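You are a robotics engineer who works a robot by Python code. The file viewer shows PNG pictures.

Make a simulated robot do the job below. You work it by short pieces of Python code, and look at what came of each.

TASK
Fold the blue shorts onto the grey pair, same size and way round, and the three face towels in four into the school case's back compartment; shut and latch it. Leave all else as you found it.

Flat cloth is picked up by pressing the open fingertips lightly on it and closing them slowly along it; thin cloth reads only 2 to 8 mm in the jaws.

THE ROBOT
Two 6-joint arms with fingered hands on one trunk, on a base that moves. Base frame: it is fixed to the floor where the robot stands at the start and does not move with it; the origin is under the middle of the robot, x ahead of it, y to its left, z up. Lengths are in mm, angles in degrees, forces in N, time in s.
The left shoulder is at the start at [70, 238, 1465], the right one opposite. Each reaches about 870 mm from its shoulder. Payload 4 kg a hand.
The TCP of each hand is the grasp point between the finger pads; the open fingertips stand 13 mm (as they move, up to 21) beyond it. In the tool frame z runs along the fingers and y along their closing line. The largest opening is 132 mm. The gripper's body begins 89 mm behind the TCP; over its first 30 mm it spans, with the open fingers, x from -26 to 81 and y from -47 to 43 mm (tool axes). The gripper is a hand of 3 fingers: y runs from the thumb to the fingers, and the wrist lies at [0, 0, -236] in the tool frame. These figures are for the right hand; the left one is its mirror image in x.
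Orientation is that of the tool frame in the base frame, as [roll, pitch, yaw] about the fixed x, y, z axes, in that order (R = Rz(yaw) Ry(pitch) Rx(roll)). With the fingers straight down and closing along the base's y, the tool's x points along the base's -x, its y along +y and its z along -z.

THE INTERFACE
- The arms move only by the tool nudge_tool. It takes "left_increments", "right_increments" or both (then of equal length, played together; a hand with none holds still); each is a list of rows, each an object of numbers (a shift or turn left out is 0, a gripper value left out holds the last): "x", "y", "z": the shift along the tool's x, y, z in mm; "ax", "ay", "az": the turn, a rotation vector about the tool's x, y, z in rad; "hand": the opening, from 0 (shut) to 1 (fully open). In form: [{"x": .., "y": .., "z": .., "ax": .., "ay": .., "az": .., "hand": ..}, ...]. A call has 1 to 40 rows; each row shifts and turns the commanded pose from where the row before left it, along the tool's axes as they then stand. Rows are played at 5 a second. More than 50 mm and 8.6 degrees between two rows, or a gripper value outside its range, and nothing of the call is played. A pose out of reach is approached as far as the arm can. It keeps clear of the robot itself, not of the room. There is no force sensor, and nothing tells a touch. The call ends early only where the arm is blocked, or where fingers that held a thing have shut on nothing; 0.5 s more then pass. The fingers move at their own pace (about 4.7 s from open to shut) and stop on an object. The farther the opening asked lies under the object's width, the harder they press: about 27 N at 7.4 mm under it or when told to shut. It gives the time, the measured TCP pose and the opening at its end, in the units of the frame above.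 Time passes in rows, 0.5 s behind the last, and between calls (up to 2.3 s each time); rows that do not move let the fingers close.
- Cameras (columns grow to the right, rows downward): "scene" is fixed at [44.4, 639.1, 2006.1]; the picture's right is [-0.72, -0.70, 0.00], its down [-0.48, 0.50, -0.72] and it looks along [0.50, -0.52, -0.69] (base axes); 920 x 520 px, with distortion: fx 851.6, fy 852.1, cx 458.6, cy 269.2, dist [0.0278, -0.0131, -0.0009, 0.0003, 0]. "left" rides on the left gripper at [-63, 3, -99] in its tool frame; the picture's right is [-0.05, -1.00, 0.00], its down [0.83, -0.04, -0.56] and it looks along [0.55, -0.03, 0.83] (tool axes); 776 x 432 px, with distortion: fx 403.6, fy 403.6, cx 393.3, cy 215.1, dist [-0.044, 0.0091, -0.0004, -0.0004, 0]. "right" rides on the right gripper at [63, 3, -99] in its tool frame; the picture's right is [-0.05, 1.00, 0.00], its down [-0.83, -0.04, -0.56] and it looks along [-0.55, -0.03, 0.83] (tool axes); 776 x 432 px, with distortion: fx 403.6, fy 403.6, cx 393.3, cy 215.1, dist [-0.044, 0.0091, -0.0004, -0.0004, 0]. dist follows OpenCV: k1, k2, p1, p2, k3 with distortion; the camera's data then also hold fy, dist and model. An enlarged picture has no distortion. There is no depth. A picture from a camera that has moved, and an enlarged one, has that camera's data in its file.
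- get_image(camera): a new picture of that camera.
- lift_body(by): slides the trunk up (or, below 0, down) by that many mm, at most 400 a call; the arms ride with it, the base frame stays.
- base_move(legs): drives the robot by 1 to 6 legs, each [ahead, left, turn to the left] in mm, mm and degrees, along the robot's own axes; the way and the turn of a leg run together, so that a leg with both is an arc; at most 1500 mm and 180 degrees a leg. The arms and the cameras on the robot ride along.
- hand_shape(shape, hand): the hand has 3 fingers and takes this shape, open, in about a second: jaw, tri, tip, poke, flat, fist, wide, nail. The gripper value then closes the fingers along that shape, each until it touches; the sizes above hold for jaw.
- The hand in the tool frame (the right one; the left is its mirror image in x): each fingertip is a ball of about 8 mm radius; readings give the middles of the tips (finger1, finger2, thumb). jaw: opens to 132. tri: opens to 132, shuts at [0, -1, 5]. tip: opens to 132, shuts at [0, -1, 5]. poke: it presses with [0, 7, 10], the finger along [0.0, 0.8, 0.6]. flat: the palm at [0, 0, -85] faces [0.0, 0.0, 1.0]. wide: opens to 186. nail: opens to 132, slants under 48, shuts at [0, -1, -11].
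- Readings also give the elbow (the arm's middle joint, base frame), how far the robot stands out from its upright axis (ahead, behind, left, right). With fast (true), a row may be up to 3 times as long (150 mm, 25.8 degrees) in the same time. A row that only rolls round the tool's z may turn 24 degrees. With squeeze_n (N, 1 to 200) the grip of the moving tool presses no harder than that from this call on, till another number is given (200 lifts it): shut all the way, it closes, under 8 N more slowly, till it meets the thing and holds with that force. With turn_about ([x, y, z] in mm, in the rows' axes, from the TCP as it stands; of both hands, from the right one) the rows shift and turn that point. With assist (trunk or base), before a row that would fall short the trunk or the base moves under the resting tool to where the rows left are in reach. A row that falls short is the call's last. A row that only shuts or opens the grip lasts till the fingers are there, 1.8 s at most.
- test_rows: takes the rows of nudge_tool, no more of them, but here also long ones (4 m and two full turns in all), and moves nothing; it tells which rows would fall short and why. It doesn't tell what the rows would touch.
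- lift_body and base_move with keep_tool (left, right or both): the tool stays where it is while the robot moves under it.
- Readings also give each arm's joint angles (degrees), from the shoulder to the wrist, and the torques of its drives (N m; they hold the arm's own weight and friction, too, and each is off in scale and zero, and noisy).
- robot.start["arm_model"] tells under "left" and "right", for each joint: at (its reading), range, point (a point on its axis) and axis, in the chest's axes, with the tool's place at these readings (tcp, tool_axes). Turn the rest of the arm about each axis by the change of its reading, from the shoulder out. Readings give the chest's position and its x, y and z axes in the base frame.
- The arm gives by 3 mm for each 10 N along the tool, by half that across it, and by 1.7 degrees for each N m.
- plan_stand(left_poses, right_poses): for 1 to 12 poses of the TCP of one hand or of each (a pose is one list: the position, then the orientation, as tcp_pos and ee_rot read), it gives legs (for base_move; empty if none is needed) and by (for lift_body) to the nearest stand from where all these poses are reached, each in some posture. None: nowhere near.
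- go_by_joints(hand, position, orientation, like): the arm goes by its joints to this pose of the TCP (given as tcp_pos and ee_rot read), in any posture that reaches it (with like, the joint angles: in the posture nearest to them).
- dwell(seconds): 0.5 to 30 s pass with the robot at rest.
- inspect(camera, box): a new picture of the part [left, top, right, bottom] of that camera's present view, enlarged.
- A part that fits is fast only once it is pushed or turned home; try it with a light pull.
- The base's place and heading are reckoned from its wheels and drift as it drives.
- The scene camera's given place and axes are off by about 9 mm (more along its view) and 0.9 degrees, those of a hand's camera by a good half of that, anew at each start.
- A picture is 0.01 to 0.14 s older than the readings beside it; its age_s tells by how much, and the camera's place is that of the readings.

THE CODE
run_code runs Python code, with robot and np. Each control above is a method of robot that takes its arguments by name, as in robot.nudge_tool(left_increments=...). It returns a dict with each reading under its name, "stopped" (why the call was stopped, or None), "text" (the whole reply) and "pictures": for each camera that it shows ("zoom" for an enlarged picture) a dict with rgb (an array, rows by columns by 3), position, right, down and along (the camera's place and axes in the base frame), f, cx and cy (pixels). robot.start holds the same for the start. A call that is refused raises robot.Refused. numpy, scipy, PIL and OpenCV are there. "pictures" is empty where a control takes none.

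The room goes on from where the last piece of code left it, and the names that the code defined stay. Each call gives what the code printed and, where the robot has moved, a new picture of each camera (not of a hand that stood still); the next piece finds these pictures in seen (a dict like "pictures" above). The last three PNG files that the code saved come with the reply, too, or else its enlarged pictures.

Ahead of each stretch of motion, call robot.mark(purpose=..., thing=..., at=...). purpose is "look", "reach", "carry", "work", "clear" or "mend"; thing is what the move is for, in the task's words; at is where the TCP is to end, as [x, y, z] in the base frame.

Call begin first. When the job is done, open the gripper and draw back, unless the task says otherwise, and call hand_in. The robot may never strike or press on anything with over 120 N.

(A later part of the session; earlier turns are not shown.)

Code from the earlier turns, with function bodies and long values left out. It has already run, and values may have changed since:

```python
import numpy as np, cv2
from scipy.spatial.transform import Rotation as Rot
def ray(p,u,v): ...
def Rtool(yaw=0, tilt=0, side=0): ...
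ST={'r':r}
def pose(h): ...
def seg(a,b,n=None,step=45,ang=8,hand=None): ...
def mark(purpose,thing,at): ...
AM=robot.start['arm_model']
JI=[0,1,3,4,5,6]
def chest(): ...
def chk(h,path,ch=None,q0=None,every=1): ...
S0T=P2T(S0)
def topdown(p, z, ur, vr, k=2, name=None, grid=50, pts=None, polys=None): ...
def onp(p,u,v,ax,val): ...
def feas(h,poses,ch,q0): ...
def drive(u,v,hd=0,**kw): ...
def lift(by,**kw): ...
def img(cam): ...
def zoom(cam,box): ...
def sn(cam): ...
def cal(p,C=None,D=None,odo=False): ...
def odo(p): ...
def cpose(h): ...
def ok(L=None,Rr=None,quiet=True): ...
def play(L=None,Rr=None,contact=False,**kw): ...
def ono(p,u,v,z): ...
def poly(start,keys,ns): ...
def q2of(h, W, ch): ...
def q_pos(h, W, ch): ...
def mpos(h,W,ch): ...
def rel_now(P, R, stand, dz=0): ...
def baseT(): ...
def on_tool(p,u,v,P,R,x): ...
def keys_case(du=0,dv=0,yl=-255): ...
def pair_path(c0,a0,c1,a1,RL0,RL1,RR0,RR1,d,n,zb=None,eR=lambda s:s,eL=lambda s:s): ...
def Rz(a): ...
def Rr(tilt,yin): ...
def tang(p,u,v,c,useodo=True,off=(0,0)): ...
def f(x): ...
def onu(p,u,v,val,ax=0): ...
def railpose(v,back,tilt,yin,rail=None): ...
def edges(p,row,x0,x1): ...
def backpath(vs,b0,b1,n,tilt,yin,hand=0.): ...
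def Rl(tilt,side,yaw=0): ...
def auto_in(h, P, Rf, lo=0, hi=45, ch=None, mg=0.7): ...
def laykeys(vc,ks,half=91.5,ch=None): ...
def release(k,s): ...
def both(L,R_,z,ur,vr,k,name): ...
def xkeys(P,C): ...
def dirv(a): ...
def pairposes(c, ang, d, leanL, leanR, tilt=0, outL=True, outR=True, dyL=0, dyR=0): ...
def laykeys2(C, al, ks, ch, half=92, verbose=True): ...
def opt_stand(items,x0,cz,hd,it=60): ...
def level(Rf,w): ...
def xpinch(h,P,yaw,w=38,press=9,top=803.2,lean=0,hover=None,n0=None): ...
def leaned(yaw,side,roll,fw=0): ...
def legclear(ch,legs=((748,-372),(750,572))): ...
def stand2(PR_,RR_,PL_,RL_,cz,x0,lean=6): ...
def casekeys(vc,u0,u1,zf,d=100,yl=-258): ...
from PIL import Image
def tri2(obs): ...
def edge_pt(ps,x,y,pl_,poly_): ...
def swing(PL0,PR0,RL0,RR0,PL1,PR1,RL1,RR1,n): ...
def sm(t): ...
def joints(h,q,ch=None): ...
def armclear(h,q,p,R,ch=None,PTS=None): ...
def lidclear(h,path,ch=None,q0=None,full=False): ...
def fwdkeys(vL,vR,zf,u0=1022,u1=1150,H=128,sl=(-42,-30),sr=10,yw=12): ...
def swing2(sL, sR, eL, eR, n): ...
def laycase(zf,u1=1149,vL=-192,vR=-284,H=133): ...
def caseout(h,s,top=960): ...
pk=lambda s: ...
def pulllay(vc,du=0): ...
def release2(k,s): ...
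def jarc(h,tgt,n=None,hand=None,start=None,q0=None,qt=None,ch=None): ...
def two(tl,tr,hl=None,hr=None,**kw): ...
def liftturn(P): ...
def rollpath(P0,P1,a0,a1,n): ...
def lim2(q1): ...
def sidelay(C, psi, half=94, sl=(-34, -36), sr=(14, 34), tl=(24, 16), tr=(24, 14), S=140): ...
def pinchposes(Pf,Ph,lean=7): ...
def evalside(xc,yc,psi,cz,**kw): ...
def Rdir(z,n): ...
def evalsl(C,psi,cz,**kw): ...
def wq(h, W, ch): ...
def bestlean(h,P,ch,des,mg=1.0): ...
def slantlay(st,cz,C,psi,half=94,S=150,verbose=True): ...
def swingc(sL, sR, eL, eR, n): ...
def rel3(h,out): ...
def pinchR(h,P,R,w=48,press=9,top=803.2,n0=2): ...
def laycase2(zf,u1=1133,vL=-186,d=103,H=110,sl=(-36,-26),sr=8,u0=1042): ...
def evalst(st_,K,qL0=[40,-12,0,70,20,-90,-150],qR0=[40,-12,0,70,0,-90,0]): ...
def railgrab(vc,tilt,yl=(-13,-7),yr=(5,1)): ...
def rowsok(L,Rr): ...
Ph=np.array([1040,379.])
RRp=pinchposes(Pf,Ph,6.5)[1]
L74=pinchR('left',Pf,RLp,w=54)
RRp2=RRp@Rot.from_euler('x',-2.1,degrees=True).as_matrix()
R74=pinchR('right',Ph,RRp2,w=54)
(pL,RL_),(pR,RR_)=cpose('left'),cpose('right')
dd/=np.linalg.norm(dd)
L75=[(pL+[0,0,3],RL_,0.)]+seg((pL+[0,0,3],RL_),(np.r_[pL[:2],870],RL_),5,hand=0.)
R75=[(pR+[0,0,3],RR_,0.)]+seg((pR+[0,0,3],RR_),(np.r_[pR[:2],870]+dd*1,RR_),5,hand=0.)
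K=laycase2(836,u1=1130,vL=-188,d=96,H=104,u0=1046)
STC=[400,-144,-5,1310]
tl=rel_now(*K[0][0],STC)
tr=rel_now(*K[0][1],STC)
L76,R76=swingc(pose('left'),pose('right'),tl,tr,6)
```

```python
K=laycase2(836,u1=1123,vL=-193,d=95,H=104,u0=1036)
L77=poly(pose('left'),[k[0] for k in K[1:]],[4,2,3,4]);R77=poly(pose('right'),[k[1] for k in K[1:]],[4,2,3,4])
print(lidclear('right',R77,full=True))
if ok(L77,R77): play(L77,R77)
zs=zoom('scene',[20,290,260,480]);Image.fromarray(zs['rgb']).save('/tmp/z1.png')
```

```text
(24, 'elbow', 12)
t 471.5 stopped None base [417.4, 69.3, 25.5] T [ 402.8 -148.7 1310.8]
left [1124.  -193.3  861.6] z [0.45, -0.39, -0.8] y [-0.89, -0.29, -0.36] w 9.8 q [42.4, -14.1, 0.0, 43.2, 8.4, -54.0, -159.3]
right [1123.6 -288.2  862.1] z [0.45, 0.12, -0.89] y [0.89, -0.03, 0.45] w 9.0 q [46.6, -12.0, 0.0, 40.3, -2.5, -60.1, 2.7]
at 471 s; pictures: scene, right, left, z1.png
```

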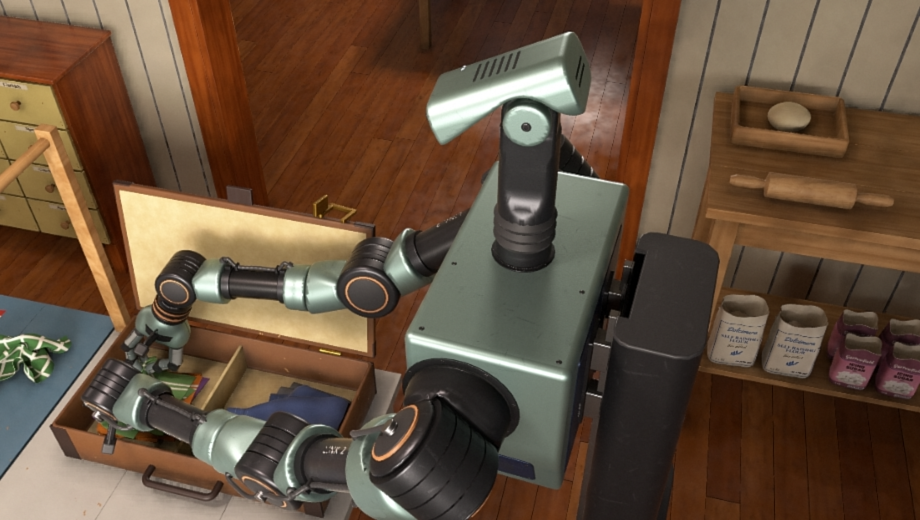

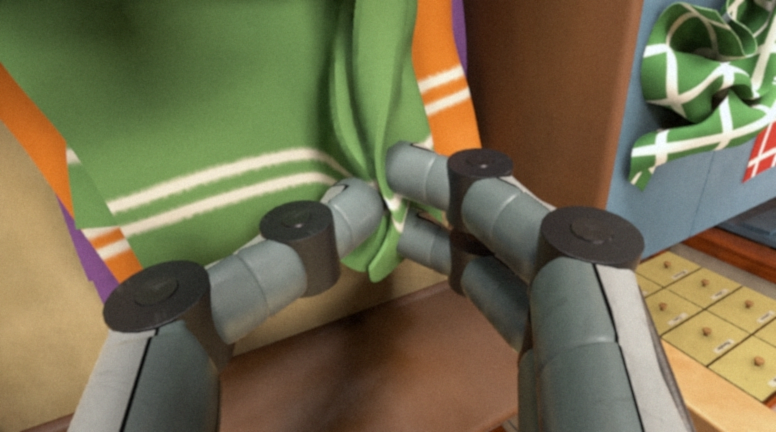

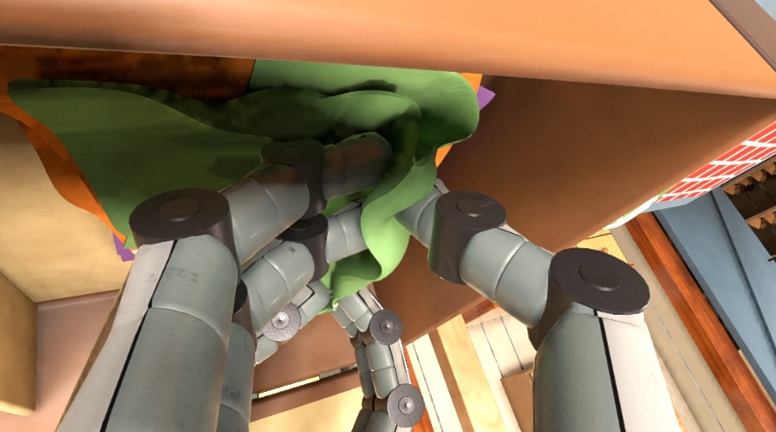

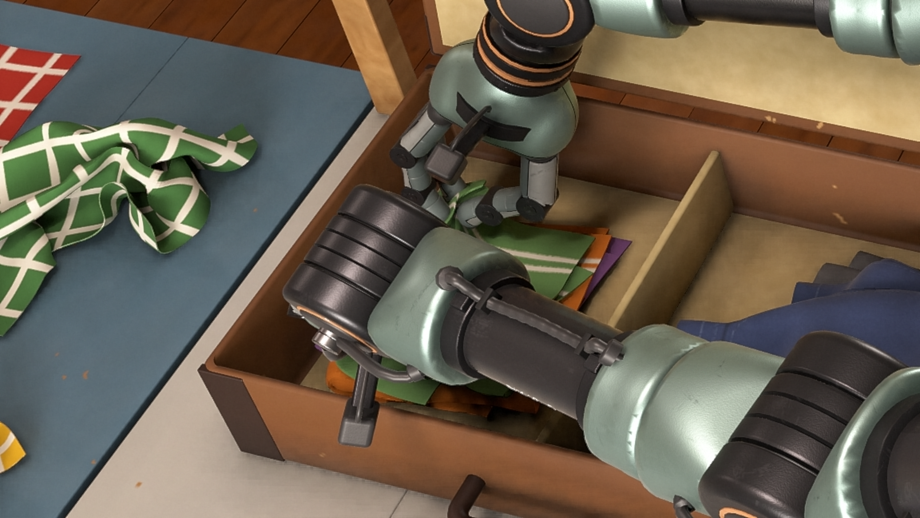

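```python
pl=sn('left')
print(tri2([(pl,255,60),(zs,428,404)]),tri2([(pl,10,84),(zs,505,394)]),ono(pl,250,92,838),onp(zs,428,404,2,838)-[11,11,0],onp(zs,505,394,2,843)-[11,11,0])
zl=zoom('left',[0,20,520,300]);Image.fromarray(np.clip((zl['rgb']/255.)**.6*255,0,255).astype('u1')).save('/tmp/z2.png')
zs2=zoom('scene',[85,385,195,460]);Image.fromarray(np.clip((zs2['rgb']/255.)**.7*255,0,255).astype('u1')).save('/tmp/z1.png')
```

```text
(array([1076.2, -132.7,  868. ]), [3.4, 3.4]) (array([1044.2, -159.3,  849.1]), [0.6, 0.6]) [1084.9 -173.   838. ] [1084.1 -153.7  838. ] [1039.4 -169.3  843. ]
at 471 s; pictures: z2.png, z1.png
```

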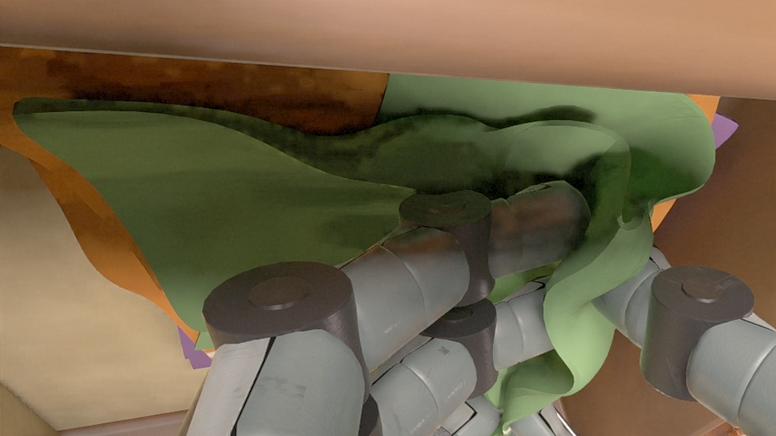

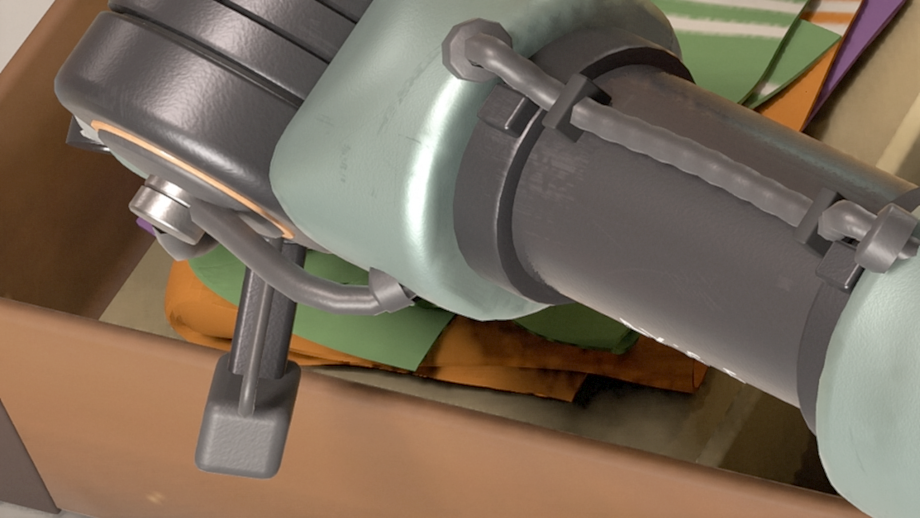

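```python
def kk(uL,uR,z,t,sl,zr=None):
    vL=-191;dv=np.sqrt(95**2-(uL-uR)**2)
    return ((np.array([uL,vL,z]),Rtool(-264+np.degrees(np.arcsin((uR-uL)/95))*.5,t,sl)),(np.array([uR,vL-dv,zr or z]),Rtool(-88+np.degrees(np.arcsin((uR-uL)/95))*.5,t,9)))
KK=[kk(1108,1108,910,23,-29),kk(1068,1072,958,16,-34),kk(1002,1026,972,10,-41),kk(1002,1026,943,10,-41),kk(1055,1063,932,15,-35),kk(1097,1097,904,22,-30),kk(1125,1123,862,27,-26)]
ns=[2,2,3,2,3,3,4]
L78=poly(pose('left'),[k[0] for k in KK],ns);R78=poly(pose('right'),[k[1] for k in KK],ns)
print(lidclear('right',R78,full=True))
if rowsok(L78,R78) and ok(L78,R78):
    mark('mend','green face towel',R78[-1][0]);play(L78,R78)
zs=zoom('scene',[20,290,260,480]);Image.fromarray(zs['rgb']).save('/tmp/z1.png')
```

```text
(23, 'elbow', 18)
t 476.0 stopped None base [417.4, 69.3, 25.5] T [ 402.  -148.7 1310.8]
left [1123.9 -191.2  862. ] z [0.45, -0.39, -0.8] y [-0.89, -0.28, -0.37] w 9.8 q [42.2, -13.8, 0.0, 43.6, 8.8, -54.0, -160.4]
right [1122.7 -285.6  861.9] z [0.46, 0.14, -0.88] y [0.89, -0.05, 0.46] w 8.7 q [45.6, -11.9, 0.0, 41.6, -0.9, -59.6, 2.6]
at 476 s; pictures: scene, z1.png
```

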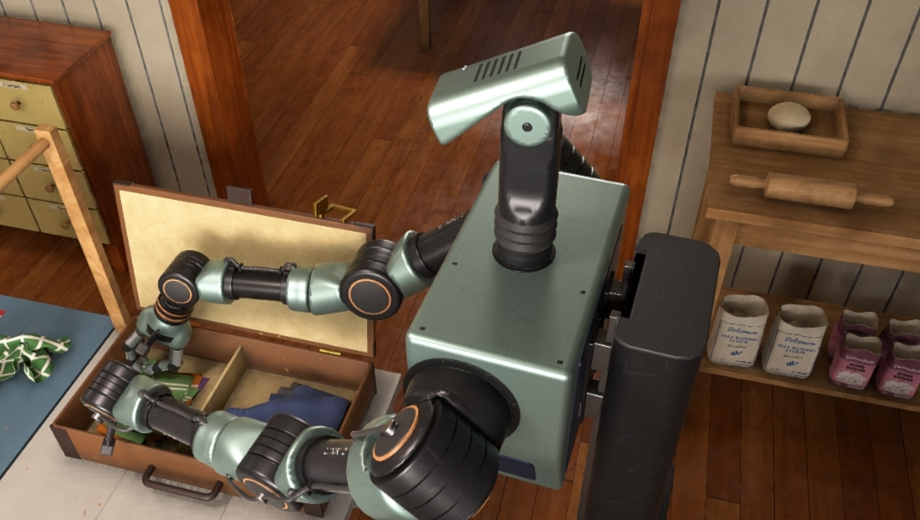

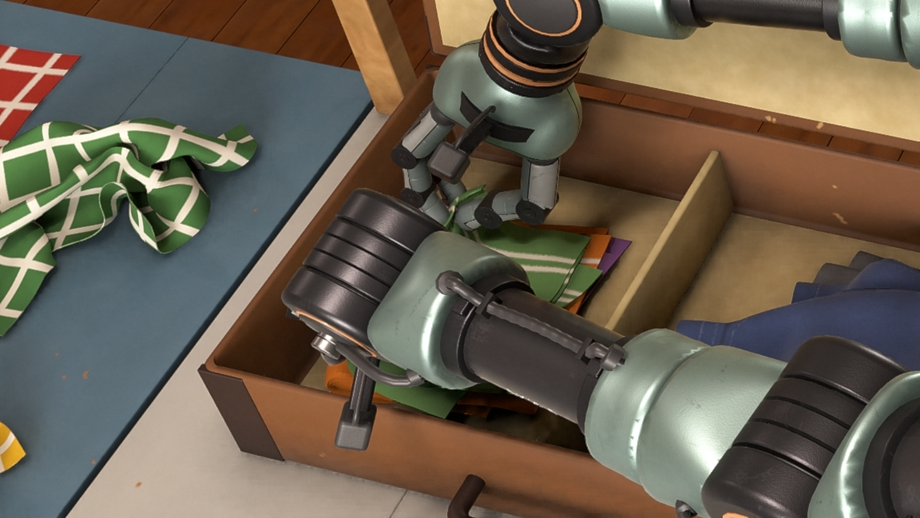

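```python
pl=img('left');pr=img('right')
Image.fromarray(np.clip((pl['rgb']/255.)**.6*255,0,255).astype('u1')).save('/tmp/z2.png');Image.fromarray(pr['rgb']).save('/tmp/z3.png')
zs2=zoom('scene',[85,355,225,460]);Image.fromarray(np.clip((zs2['rgb']/255.)**.7*255,0,255).astype('u1')).save('/tmp/z1.png')
print(onp(zs,443,419,2,838)-[11,11,0],onp(zs,604,272,2,838)-[11,11,0],onp(zs,590,237,2,843)-[11,11,0])
```

```text
[1069.6 -146.2  838. ] [1028.2 -273.8  838. ] [1047.5 -294.3  843. ]
at 476 s; pictures: z2.png, z3.png, z1.png
```

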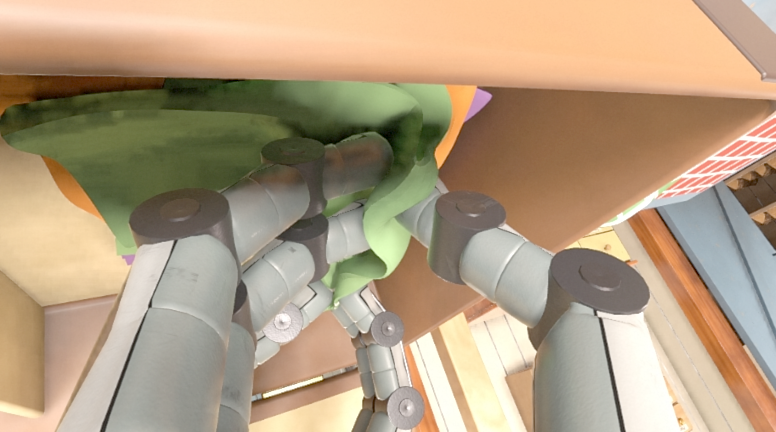

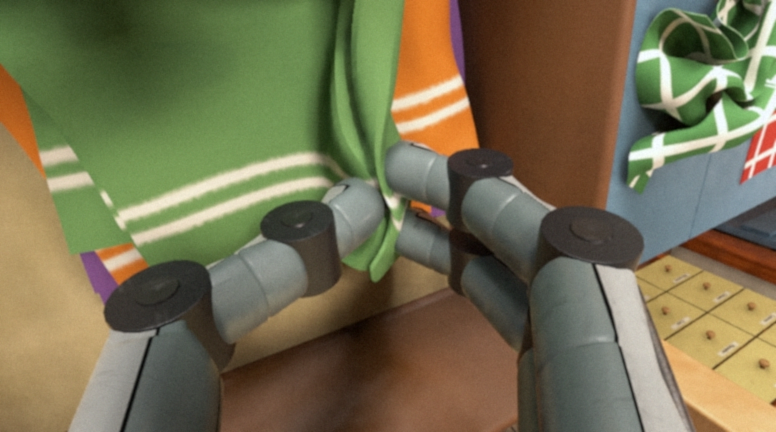

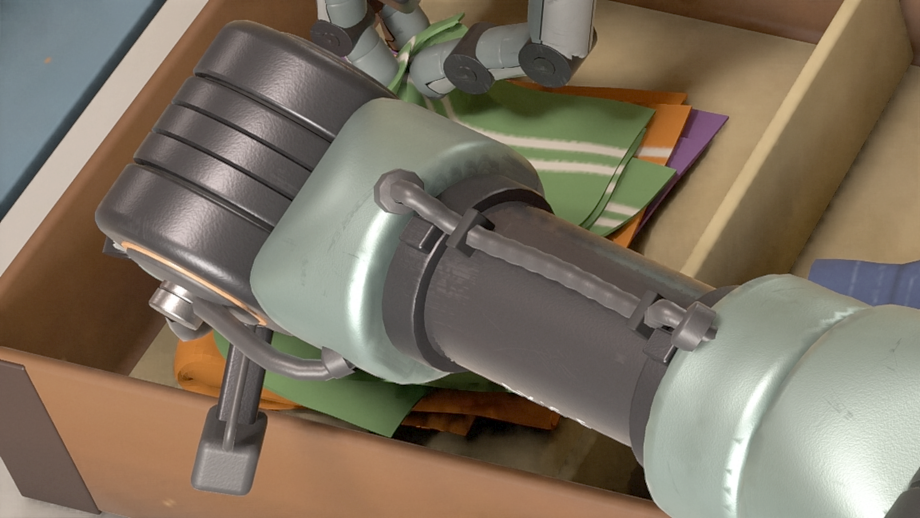

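```python
def caseout2(h,s,sh,top=975):
    p,R=pose(h);q=p+sh
    return poly((p,R),[(q,R,0.),(q+[-1,0,8],R,27/132),(q+[0,0,42],R,30/132),(np.array([q[0]-22,q[1]+s*14,top]),R,40/132)],[2,4,3,3])
L79=caseout2('left',1.5,np.array([2,11,0.]));R79=caseout2('right',0,np.array([0,11,0.]))
if ok(L79,R79):
    mark('clear','green face towel',R79[-1][0]);play(L79,R79)
zs=zoom('scene',[20,290,260,480]);Image.fromarray(zs['rgb']).save('/tmp/z1.png')
pr=img('right');topdown(odo(pr),842,(980,1230),(-380,-100),k=2.5,name='/tmp/z3.png')
```

```text
t 479.0 stopped None base [417.4, 69.3, 25.5] T [ 402.3 -148.6 1310.7]
left [1104.  -159.1  975.1] z [0.46, -0.39, -0.8] y [-0.89, -0.28, -0.37] w 39.2 q [37.2, -13.9, 0.0, 73.3, 6.9, -78.7, -157.7]
right [1100.7 -274.6  974.9] z [0.46, 0.14, -0.88] y [0.89, -0.05, 0.46] w 38.1 q [41.9, -15.9, 0.0, 67.8, -5.1, -82.5, 3.0]
at 479 s; pictures: scene, right, left, z1.png, z3.png
```

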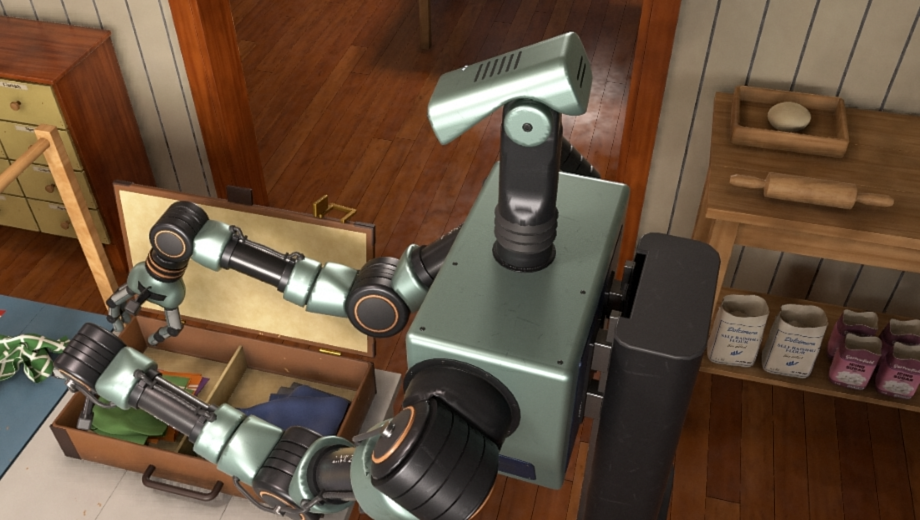

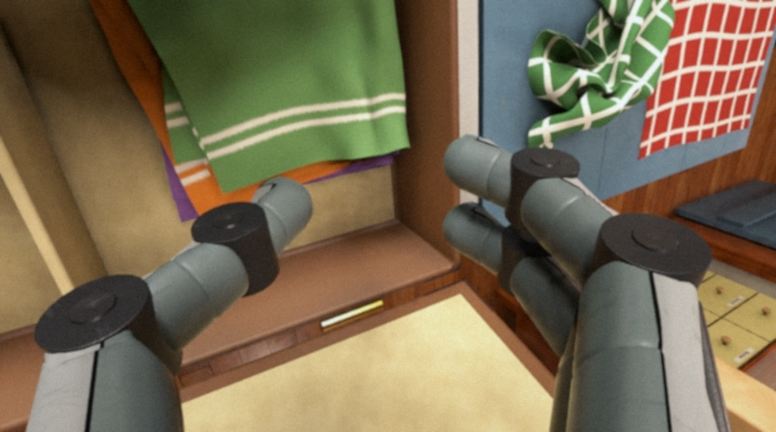

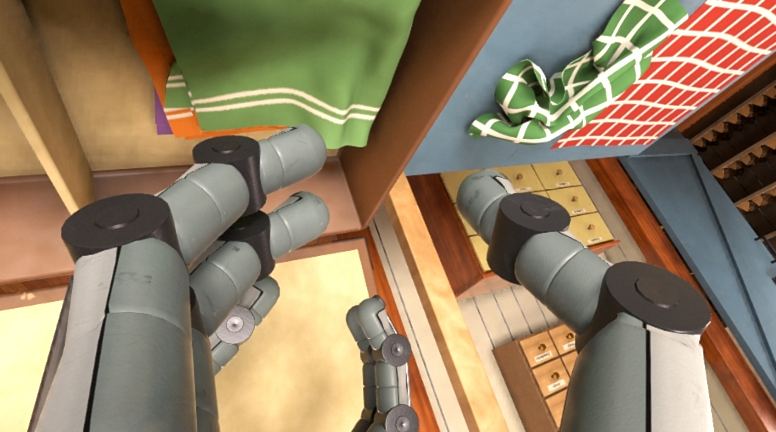

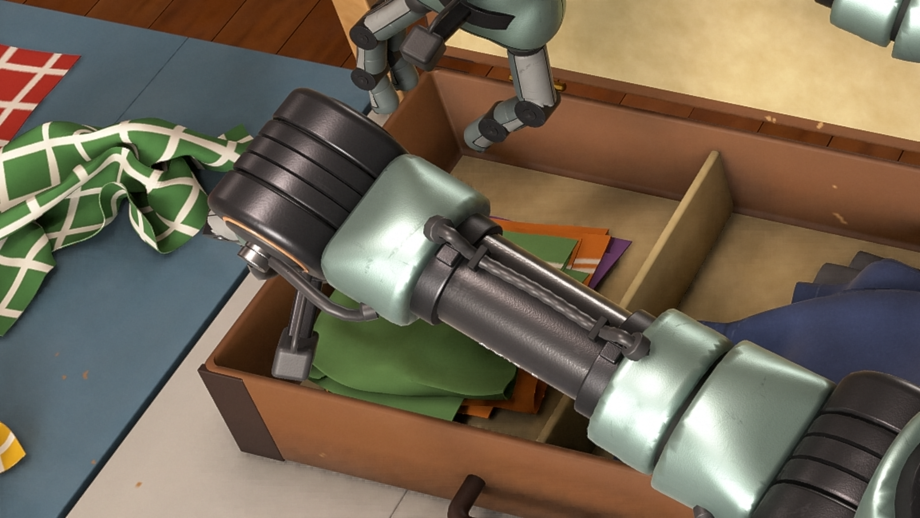

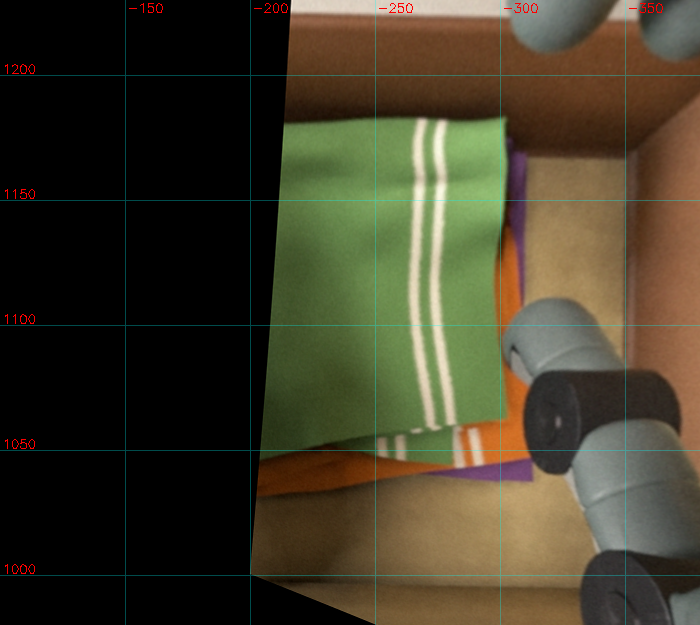

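```python
Zt=zoom('scene',[205,170,275,220]);Image.fromarray(Zt['rgb']).save('/tmp/z1.png')
Zk=zoom('scene',[295,180,385,245]);Image.fromarray(Zk['rgb']).save('/tmp/z2.png')
Zc=zoom('scene',[225,460,315,515]);Image.fromarray(Zc['rgb']).save('/tmp/z3.png')
```

```text
at 479 s; pictures: z1.png, z2.png, z3.png
```

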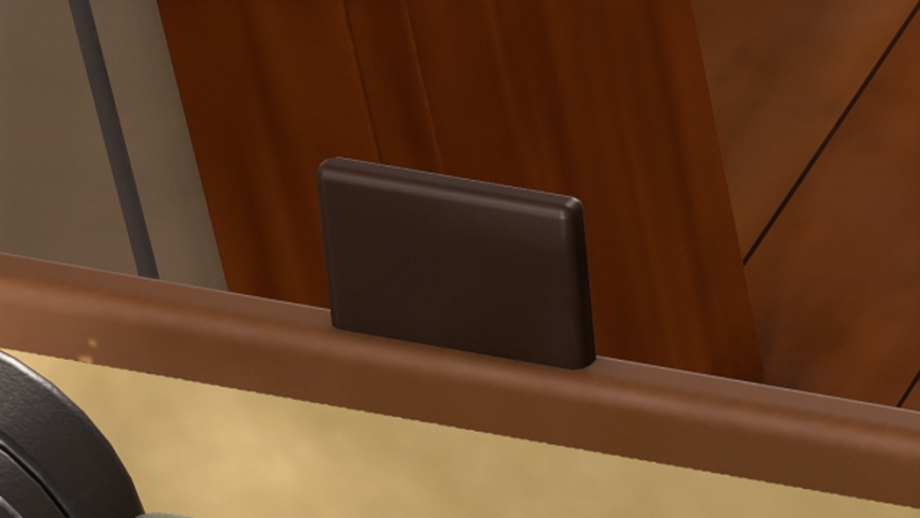

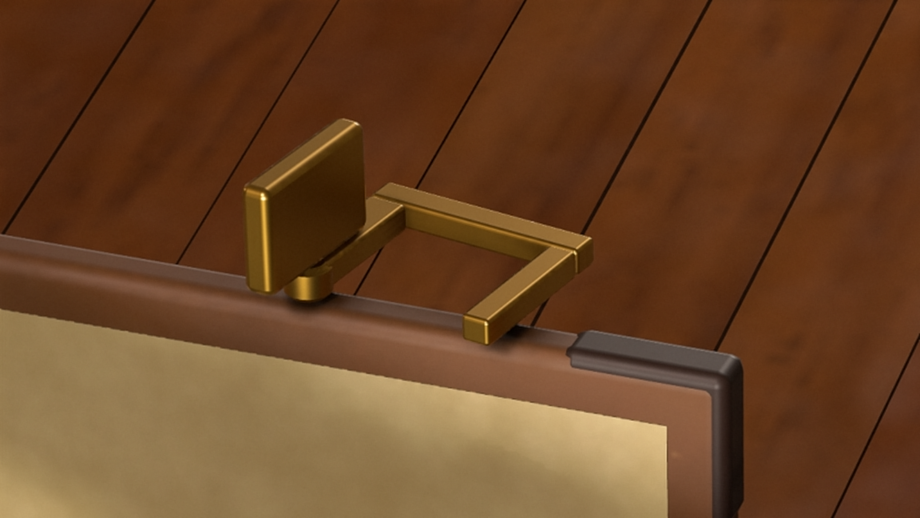

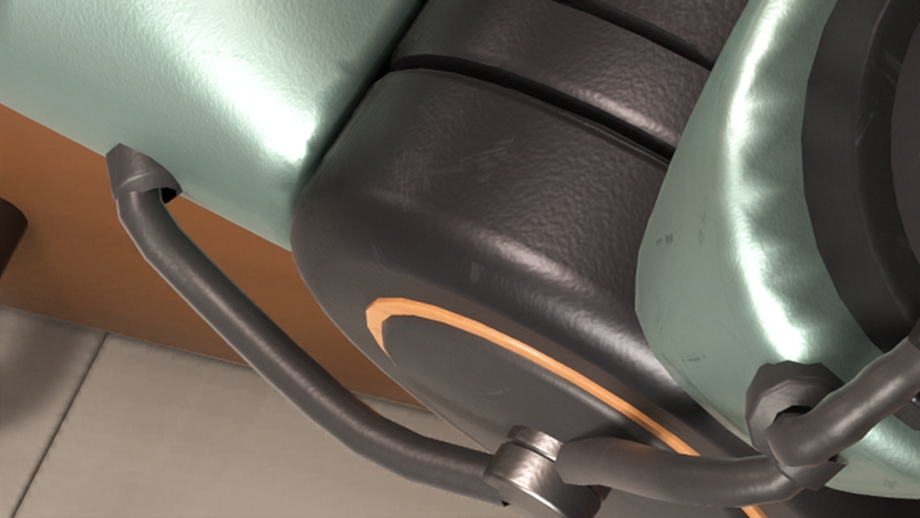

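```python
zr=zoom('right',[290,270,480,350]);Image.fromarray(zr['rgb']).save('/tmp/z3.png')
Zh=zoom('scene',[120,300,210,345]);Image.fromarray(Zh['rgb']).save('/tmp/z1.png')
zl=zoom('left',[250,200,420,300]);Image.fromarray(zl['rgb']).save('/tmp/z2.png')
ps=img('scene');print('side table leg',onp(ps,675,428,2,0),onp(ps,712,215,2,800),onp(ps,718,92,2,800),'door post',onp(ps,615,300,2,0))
```

```text
side table leg [  139.7 -1050.2     0. ] [  191.5 -1024.5   800. ] [  200.  -1549.7   800. ] door post [  370.2 -1524.4    -0. ]
at 479 s; pictures: z3.png, z1.png, z2.png
```

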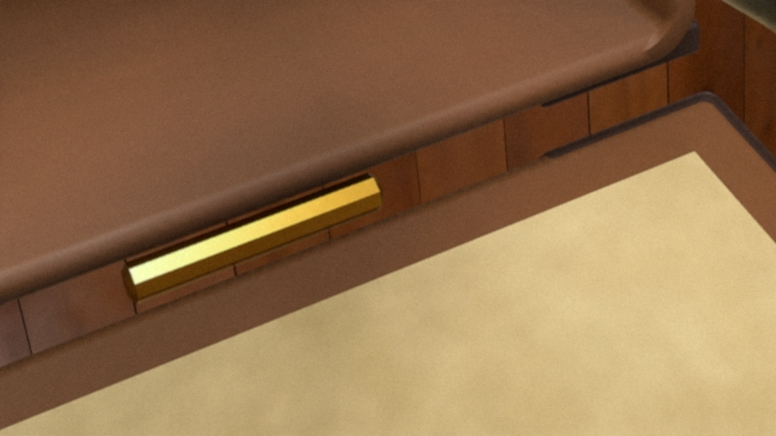

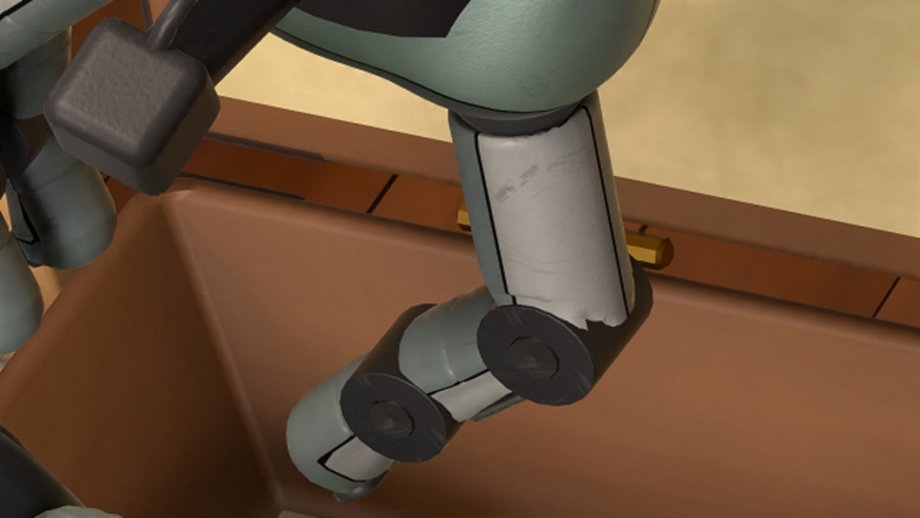

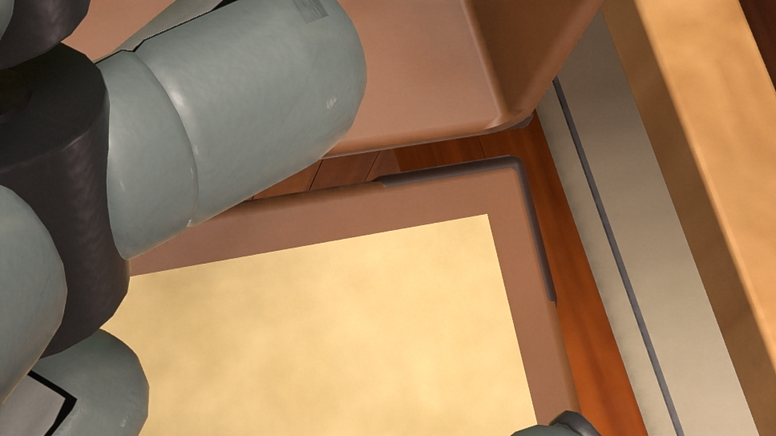

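```python
DR=np.array([11,11,0.])
def tri2(obs):
    A=np.zeros((3,3));b=np.zeros(3);rs=[]
    for p,x,y in obs:
        o,r=ray(cal(p) if p.get('cam')=='scene' else odo(p),x,y)
        if p.get('cam')=='scene': o=o-DR
        r=r/np.linalg.norm(r);M=np.eye(3)-np.outer(r,r);A+=M;b+=M@o;rs.append((o,M))
    X=np.linalg.solve(A,b);return X,[round(float(np.linalg.norm(M@(X-o))),1) for o,M in rs]
print('lining corner',tri2([(zr,696,152),(zl,487,214)]),'lid corner',tri2([(zr,708,93),(zl,515,157)]),'case corner',tri2([(zr,698,50),(zl,531,122)]))
print('hinge end',tri2([(zr,128,281),(Zh,668,252)]),tri2([(zr,378,191),(Zh,461,215)]))
ZA=zoom('scene',[100,170,160,215]);ZB=zoom('scene',[340,325,400,370]);Image.fromarray(np.vstack([ZA['rgb'],ZB['rgb']])).save('/tmp/z1.png')
print(onp(Zk,667,426,0,760),onp(Zk,667,426,0,763))
```

```text
lining corner (array([1180.8, -386.6,  899.6]), [0.2, 0.2]) lid corner (array([1191.2, -386.2,  888.1]), [0.5, 0.5]) case corner (array([1194.7, -382.1,  882.1]), [0.4, 0.4])
hinge end (array([1090.2, -367.8,  899.3]), [1.2, 1.2]) (array([1122.5, -359.4,  909.9]), [2.0, 2.0])
[ 760.  -409.5 1136.1] [ 763.  -416.6 1129.5]
at 479 s; pictures: z1.png
```

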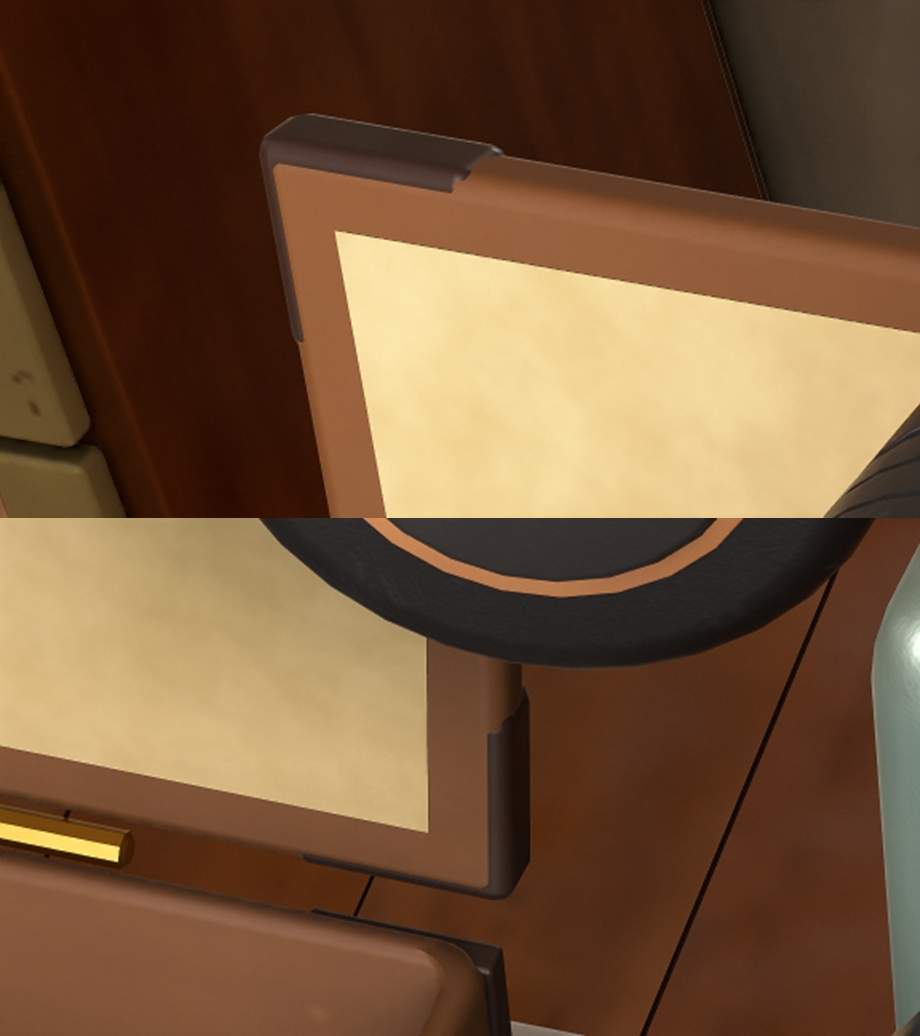

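```python
ps=img('scene');g=ps['rgb']
nb=onp(ZB,428,314,2,900);print('near bottom',nb)
print('near top',onp(Zk,667,426,0,nb[0]))
Zf=zoom('scene',[115,290,175,335]);Image.fromarray(Zf['rgb']).save('/tmp/z1.png')
for uf in (1190,1193,1196,1199): print(uf,onp(ZA,335,232,0,uf))
print(ZA['rgb'].shape,onp(ZB,124,329,2,891),onp(ZB,500,430,2,887))
```

```text
near bottom [ 762.6 -368.1  900. ]
near top [ 762.6 -415.5 1130.5]
1190 [1190.  -407.6 1138.7]
1193 [1193.  -411.  1135.6]
1196 [1196.  -414.4 1132.4]
1199 [1199.  -417.8 1129.3]
(518, 920, 3) [ 809.2 -361.   891. ] [ 749.2 -359.5  887. ]
at 479 s; pictures: z1.png
```

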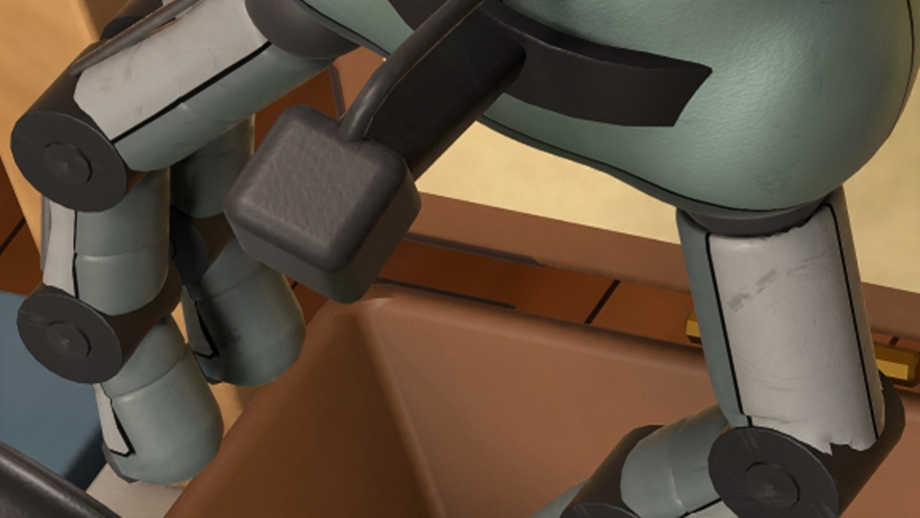

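```python
HG=np.array([0,-365,885.5]);PH0=100.8
def lidf(phi):
    a=np.radians(phi);return np.array([0,np.cos(a),np.sin(a)]),np.array([0,-np.sin(a),np.cos(a)])
def onlid(p,x,y,n=None,r=None,phi=PH0):
    er,en=lidf(phi);o,d=ray(cal(p),x,y);ax,val=(en,n) if n is not None else (er,r)
    X=o+d*(val-(o-HG)@ax)/(d@ax);return np.array([X[0],(X-HG)@er,(X-HG)@en])
print('lining',onlid(Zk,667,426,n=2),onlid(ZA,335,232,n=2),onlid(ZB,428,314,n=2))
print('edge',onlid(Zt,450,368,n=2),onlid(Zt,200,287,r=261),onlid(Zt,700,372,r=261))
for n_ in(4,): print('tab',[onlid(Zt,x,y,n=n_) for x,y in((322,172),(570,215),(332,322),(582,368))])
print('pivot',onlid(Zk,311,292,r=261),onlid(Zk,311,292,n=6.5),'wing',[onlid(Zk,x,y,r=r_) for x,y,r_ in((257,290,271),(257,188,293),(352,121,293),(365,225,271))])
print('hook',[onlid(Zk,x,y,r=270) for x,y in((395,185),(590,240),(478,320))])
S0z=Image.fromarray(S0T['rgb'][465:515,230:310]).resize((960,600),Image.BICUBIC);S0z.save('/tmp/z1.png')
print([onp(S0T,x,y,1,-100) for x,y in((253,482),(273,486),(273,492),(253,488))])
```

```text
lining [761.9 251.2   2. ] [1195.8  251.9    2. ] [763.2  13.4   2. ]
edge [978.1 262.3   2. ] [1028.1  261.    15.4] [942.4 261.   15.6]
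tab [array([997.6, 292.2,   4. ]), array([955.9, 292. ,   4. ]), array([998.8, 265.7,   4. ]), array([956.4, 265.1,   4. ])]
pivot [841.3 261.   13.3] [838.3 265.1   6.5] wing [array([844.4, 271. ,  -5.8]), array([844.1, 293. ,  -4. ]), array([837.2, 293. ,  28.1]), array([834.4, 271. ,  25.9])]
hook [array([835.7, 270. ,  45.3]), array([790.4, 270. ,  36.5]), array([799.8, 270. ,  -1.3])]
[array([ 858.5, -100. ,  865.3]), array([ 824.8, -100. ,  867.4]), array([ 827.7, -100. ,  849.5]), array([ 861.8, -100. ,  847.3])]
at 479 s; pictures: z1.png
```

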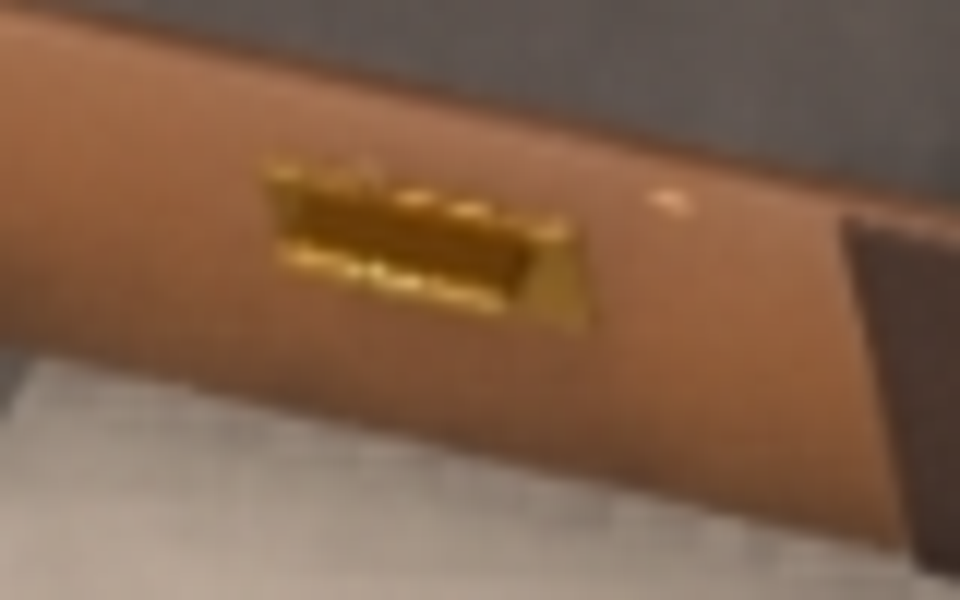

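```python
pr=sn('right');p,R=pose('right');print(ST['r']['right_fingertips'])
def tool_pt(pic,h,x,y,xv):
    p,R=pose(h);o,d=ray(odo(pic),x,y);o=R.T@(o-p);d=R.T@d;return o+d*(xv-o[0])/d[0]
for nm,x,y,xv in(('thumb k1',232,221,11),('thumb k1 rim',192,232,11),('thumb k2',92,310,13),('thumb k2 rim',37,335,13),('finger k1',546,160,22),('finger k2',655,240,24)): print(nm,tool_pt(pr,'right',x,y,xv))
# handle from the first scene picture and an earlier look
print([onp(S0T,x,y,1,-105) for x,y in((150,468),(218,484))],[onp(S0T,x,y,2,850) for x,y in((160,486),(200,496))])
```

```text
[[11.2, 28.4, 5.4], [-12.0, 28.7, 6.1], [0.1, -29.5, 3.8]]
thumb k1 [ 11.  -33.3 -20.5]
thumb k1 rim [ 11.  -41.6 -24.4]
thumb k2 [ 13.  -48.5 -50.3]
thumb k2 rim [ 13.  -54.9 -55.8]
finger k1 [ 22.   40.1 -18. ]
finger k2 [ 24.   46.3 -50.8]
[array([1049.2, -105. ,  824.6]), array([ 928.7, -105. ,  824.9])] [array([1002.6,  -65.6,  850. ]), array([933.8, -65. , 850. ])]
at 479 s; pictures: none, as the robot has not moved
```

```python
def lidpose(phi,H,ut,rc=264,n=7,tilt=18,th0=75,th1=32):
    er,en=lidf(phi);th=th1+(th0-th1)*phi/101
    R=Rtool(-180,tilt,th-90)
    return (H+[ut,0,0]+er*rc+en*n-R[:,2]*4.5,R)
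def lidpts(phi,H,du):
    er,en=lidf(phi)
    P=[H+[u+du,0,0]+er*r+en*7 for u in np.arange(750,1208,15) for r in np.arange(0,262,20)]+[H+[u+du,0,0]+er*r+en*n for u in(792,815,840) for r,n in((272,0),(272,42),(293,-6),(293,28))]
    return np.array(P)
def latchpose(a,Pv,back=0,inc=8):
    R0=Rtool(-90,0,-90+inc);M=Rot.from_euler('y',-a,degrees=True).as_matrix();R=M@R0
    return (Pv-R[:,2]*(4.5+back),R)
HO=HG-DR;Pv=np.array([839,-82,893.5])-DR
print(np.round(latchpose(0,Pv)[1].T,2),np.round(latchpose(90,Pv)[1].T,2))
def evallid(st):
    ch=[st[0]+3,st[1],st[3],st[2]];phis=(101,85,60,30,0)
    path=[lidpose(101,HO,966,rc=310)]+[lidpose(f,HO,966) for f in phis]
    m,qs=feas('left',path,ch,[60,-10,0,70,0,-100,-90])
    cl=[armclear('left',q,p[0]-p[1][:,2]*60,p[1],ch,lidpts(f,HO,-11)) for q,p,f in zip(qs[1:],path[1:],phis)]
    m2,q2=feas('left',[latchpose(a,Pv,b) for a,b in((0,60),(0,0),(45,0),(95,0))],ch,qs[-1]+[0,0,0,0,0,0,90])
    print(st,round(m,1),round(m2,1),[(round(c[0]),c[1]) for c in cl],round(legclear(ch,((737,-383),(739,561)))),qs[0][JI],qs[1][JI],qs[-1][JI],q2[1][JI],q2[-1][JI])
for st in ([353,-270,-20,1310],[360,-300,-20,1340],[380,-360,-10,1340],[380,-330,-18,1340],[390,-250,-28,1340]): evallid(st)
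```

```text
[[-0.   0.1 -1. ]
 [ 1.   0.  -0. ]
 [ 0.  -1.  -0.1]] [[ 1.   0.1 -0. ]
 [ 0.   0.   1. ]
 [ 0.1 -1.   0. ]]
[353, -270, -20, 1310] -37.2 8.6 [(89, 'fore0.28'), (58, 'fore0.40'), (108, 'hand80'), (107, 'hand80'), (104, 'hand80')] 104 [  56.8  -23.    82.   -11.5 -115.   -58.3] [  49.7  -23.    87.8  -12.9 -115.   -61.1] [ -7.7  47.1  86.  107.1 -52.2 -90. ] [-14.3  45.   72.4 135.2 -80.9 -25.4] [ -16.8   41.3   69.6  144.8  -79.8 -126.9]
[360, -300, -20, 1340] -38.4 8.7 [(76, 'fore0.40'), (67, 'fore0.40'), (108, 'hand80'), (107, 'hand80'), (104, 'hand80')] 87 [  47.9  -23.    92.3  -14.2 -115.   -62.9] [  41.9  -23.    96.3  -15.2 -115.   -65.1] [ -8.6  46.8  79.1 112.3 -54.1 -99.1] [-10.9  42.9  61.1 133.  -88.1 -30.8] [ -12.4   39.4   56.9  142.3  -88.3 -131.2]
[380, -360, -10, 1340] -65.6 1.3 [(70, 'elbow'), (34, 'fore0.40'), (108, 'hand80'), (107, 'hand80'), (104, 'hand80')] 60 [  48.3  -23.    89.9   -5.6 -115.   -67.7] [  41.7  -23.    94.7   -7.1 -115.   -70.5] [   4.9   38.6   70.2  100.6  -68.8 -100.8] [   5.    37.7   48.4  118.  -101.3  -29.9] [   3.1   35.6   43.6  127.8 -100.7 -128.8]
[380, -330, -18, 1340] -58.7 6.6 [(64, 'fore0.28'), (67, 'fore0.40'), (108, 'hand80'), (107, 'hand80'), (104, 'hand80')] 60 [  43.5  -23.    98.3  -13.1 -115.   -66.2] [  37.7  -23.   101.9  -14.1 -115.   -68.4] [ -10.6   48.7   79.   115.7  -55.4 -102.2] [-11.3  44.   59.3 133.  -91.4 -32.4] [ -12.5   40.4   54.7  141.9  -92.1 -132.1]
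[390, -250, -28, 1340] -51.5 2.8 [(79, 'fore0.40'), (63, 'fore0.40'), (108, 'hand80'), (107, 'hand80'), (104, 'hand80')] 73 [  43.5  -23.    99.2  -18.7 -115.   -60. ] [  37.8  -23.   102.7  -19.3 -115.   -61.7] [ -31.1   58.7   93.1  135.9  -32.8 -109. ] [-31.8  48.2  76.4 149.3 -73.6 -39.5] [ -31.2   42.1   71.7  156.3  -76.8 -140.3]
at 479 s; pictures: none, as the robot has not moved
```

```python
import inspect as _i
from PIL import Image
for c in ('scene','left','right'):
    Image.fromarray(img(c)['rgb']).save(f'/tmp/now_{c}.png')
print(ST['r']['left_joint angles'],ST['r']['right_joint angles'],chest(),baseT())
print(AM['left'])
print(JI)
```

```text
[37.2, -13.9, 0.0, 73.3, 6.9, -78.7, -157.7] [41.9, -15.9, 0.0, 67.8, -5.1, -82.5, 3.0] (array([ 402.3, -148.6, 1310.7]), array([[ 1. ,  0.1,  0. ],
       [-0.1,  1. , -0. ],
       [-0. ,  0. ,  1. ]])) [ 398.8 -148.4   -4.8]
{'at': [13.54, -10.85, 0.0, 92.6, -11.01, -105.88, 89.46], 'range': [[-66.0, 170.0], [-23.0, 147.0], [0.0, 0.0], [2.0, 144.0], [-164.0, 164.0], [-115.0, 115.0], [-172.0, 172.0]], 'point': [[66.6, 167.9, 0.6], [66.6, 237.7, 0.6], [88.9, 219.6, -91.2], [170.0, 177.4, -298.2], [275.2, 172.6, -298.2], [481.2, 174.5, -238.3], [481.5, 174.5, -293.3]], 'axis': [[0.0, -1.0, 0.0], [0.9717, 0.0, 0.2363], [0.0, 0.0, 0.0], [-0.0445, -0.9821, 0.1829], [-0.9601, -0.0086, -0.2794], [0.009, -1.0, -0.0004], [-0.0061, -0.0005, 1.0]], 'slides': [False, False, False, False, False, False, False], 'tcp': [482.6, 174.6, -474.6], 'tool_axes': [[-1.0, 0.0004, -0.0061], [0.0004, 1.0, 0.0005], [0.0061, 0.0005, -1.0]]}
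[0, 1, 3, 4, 5, 6]
at 479 s; pictures: now_scene.png, now_left.png, now_right.png
```

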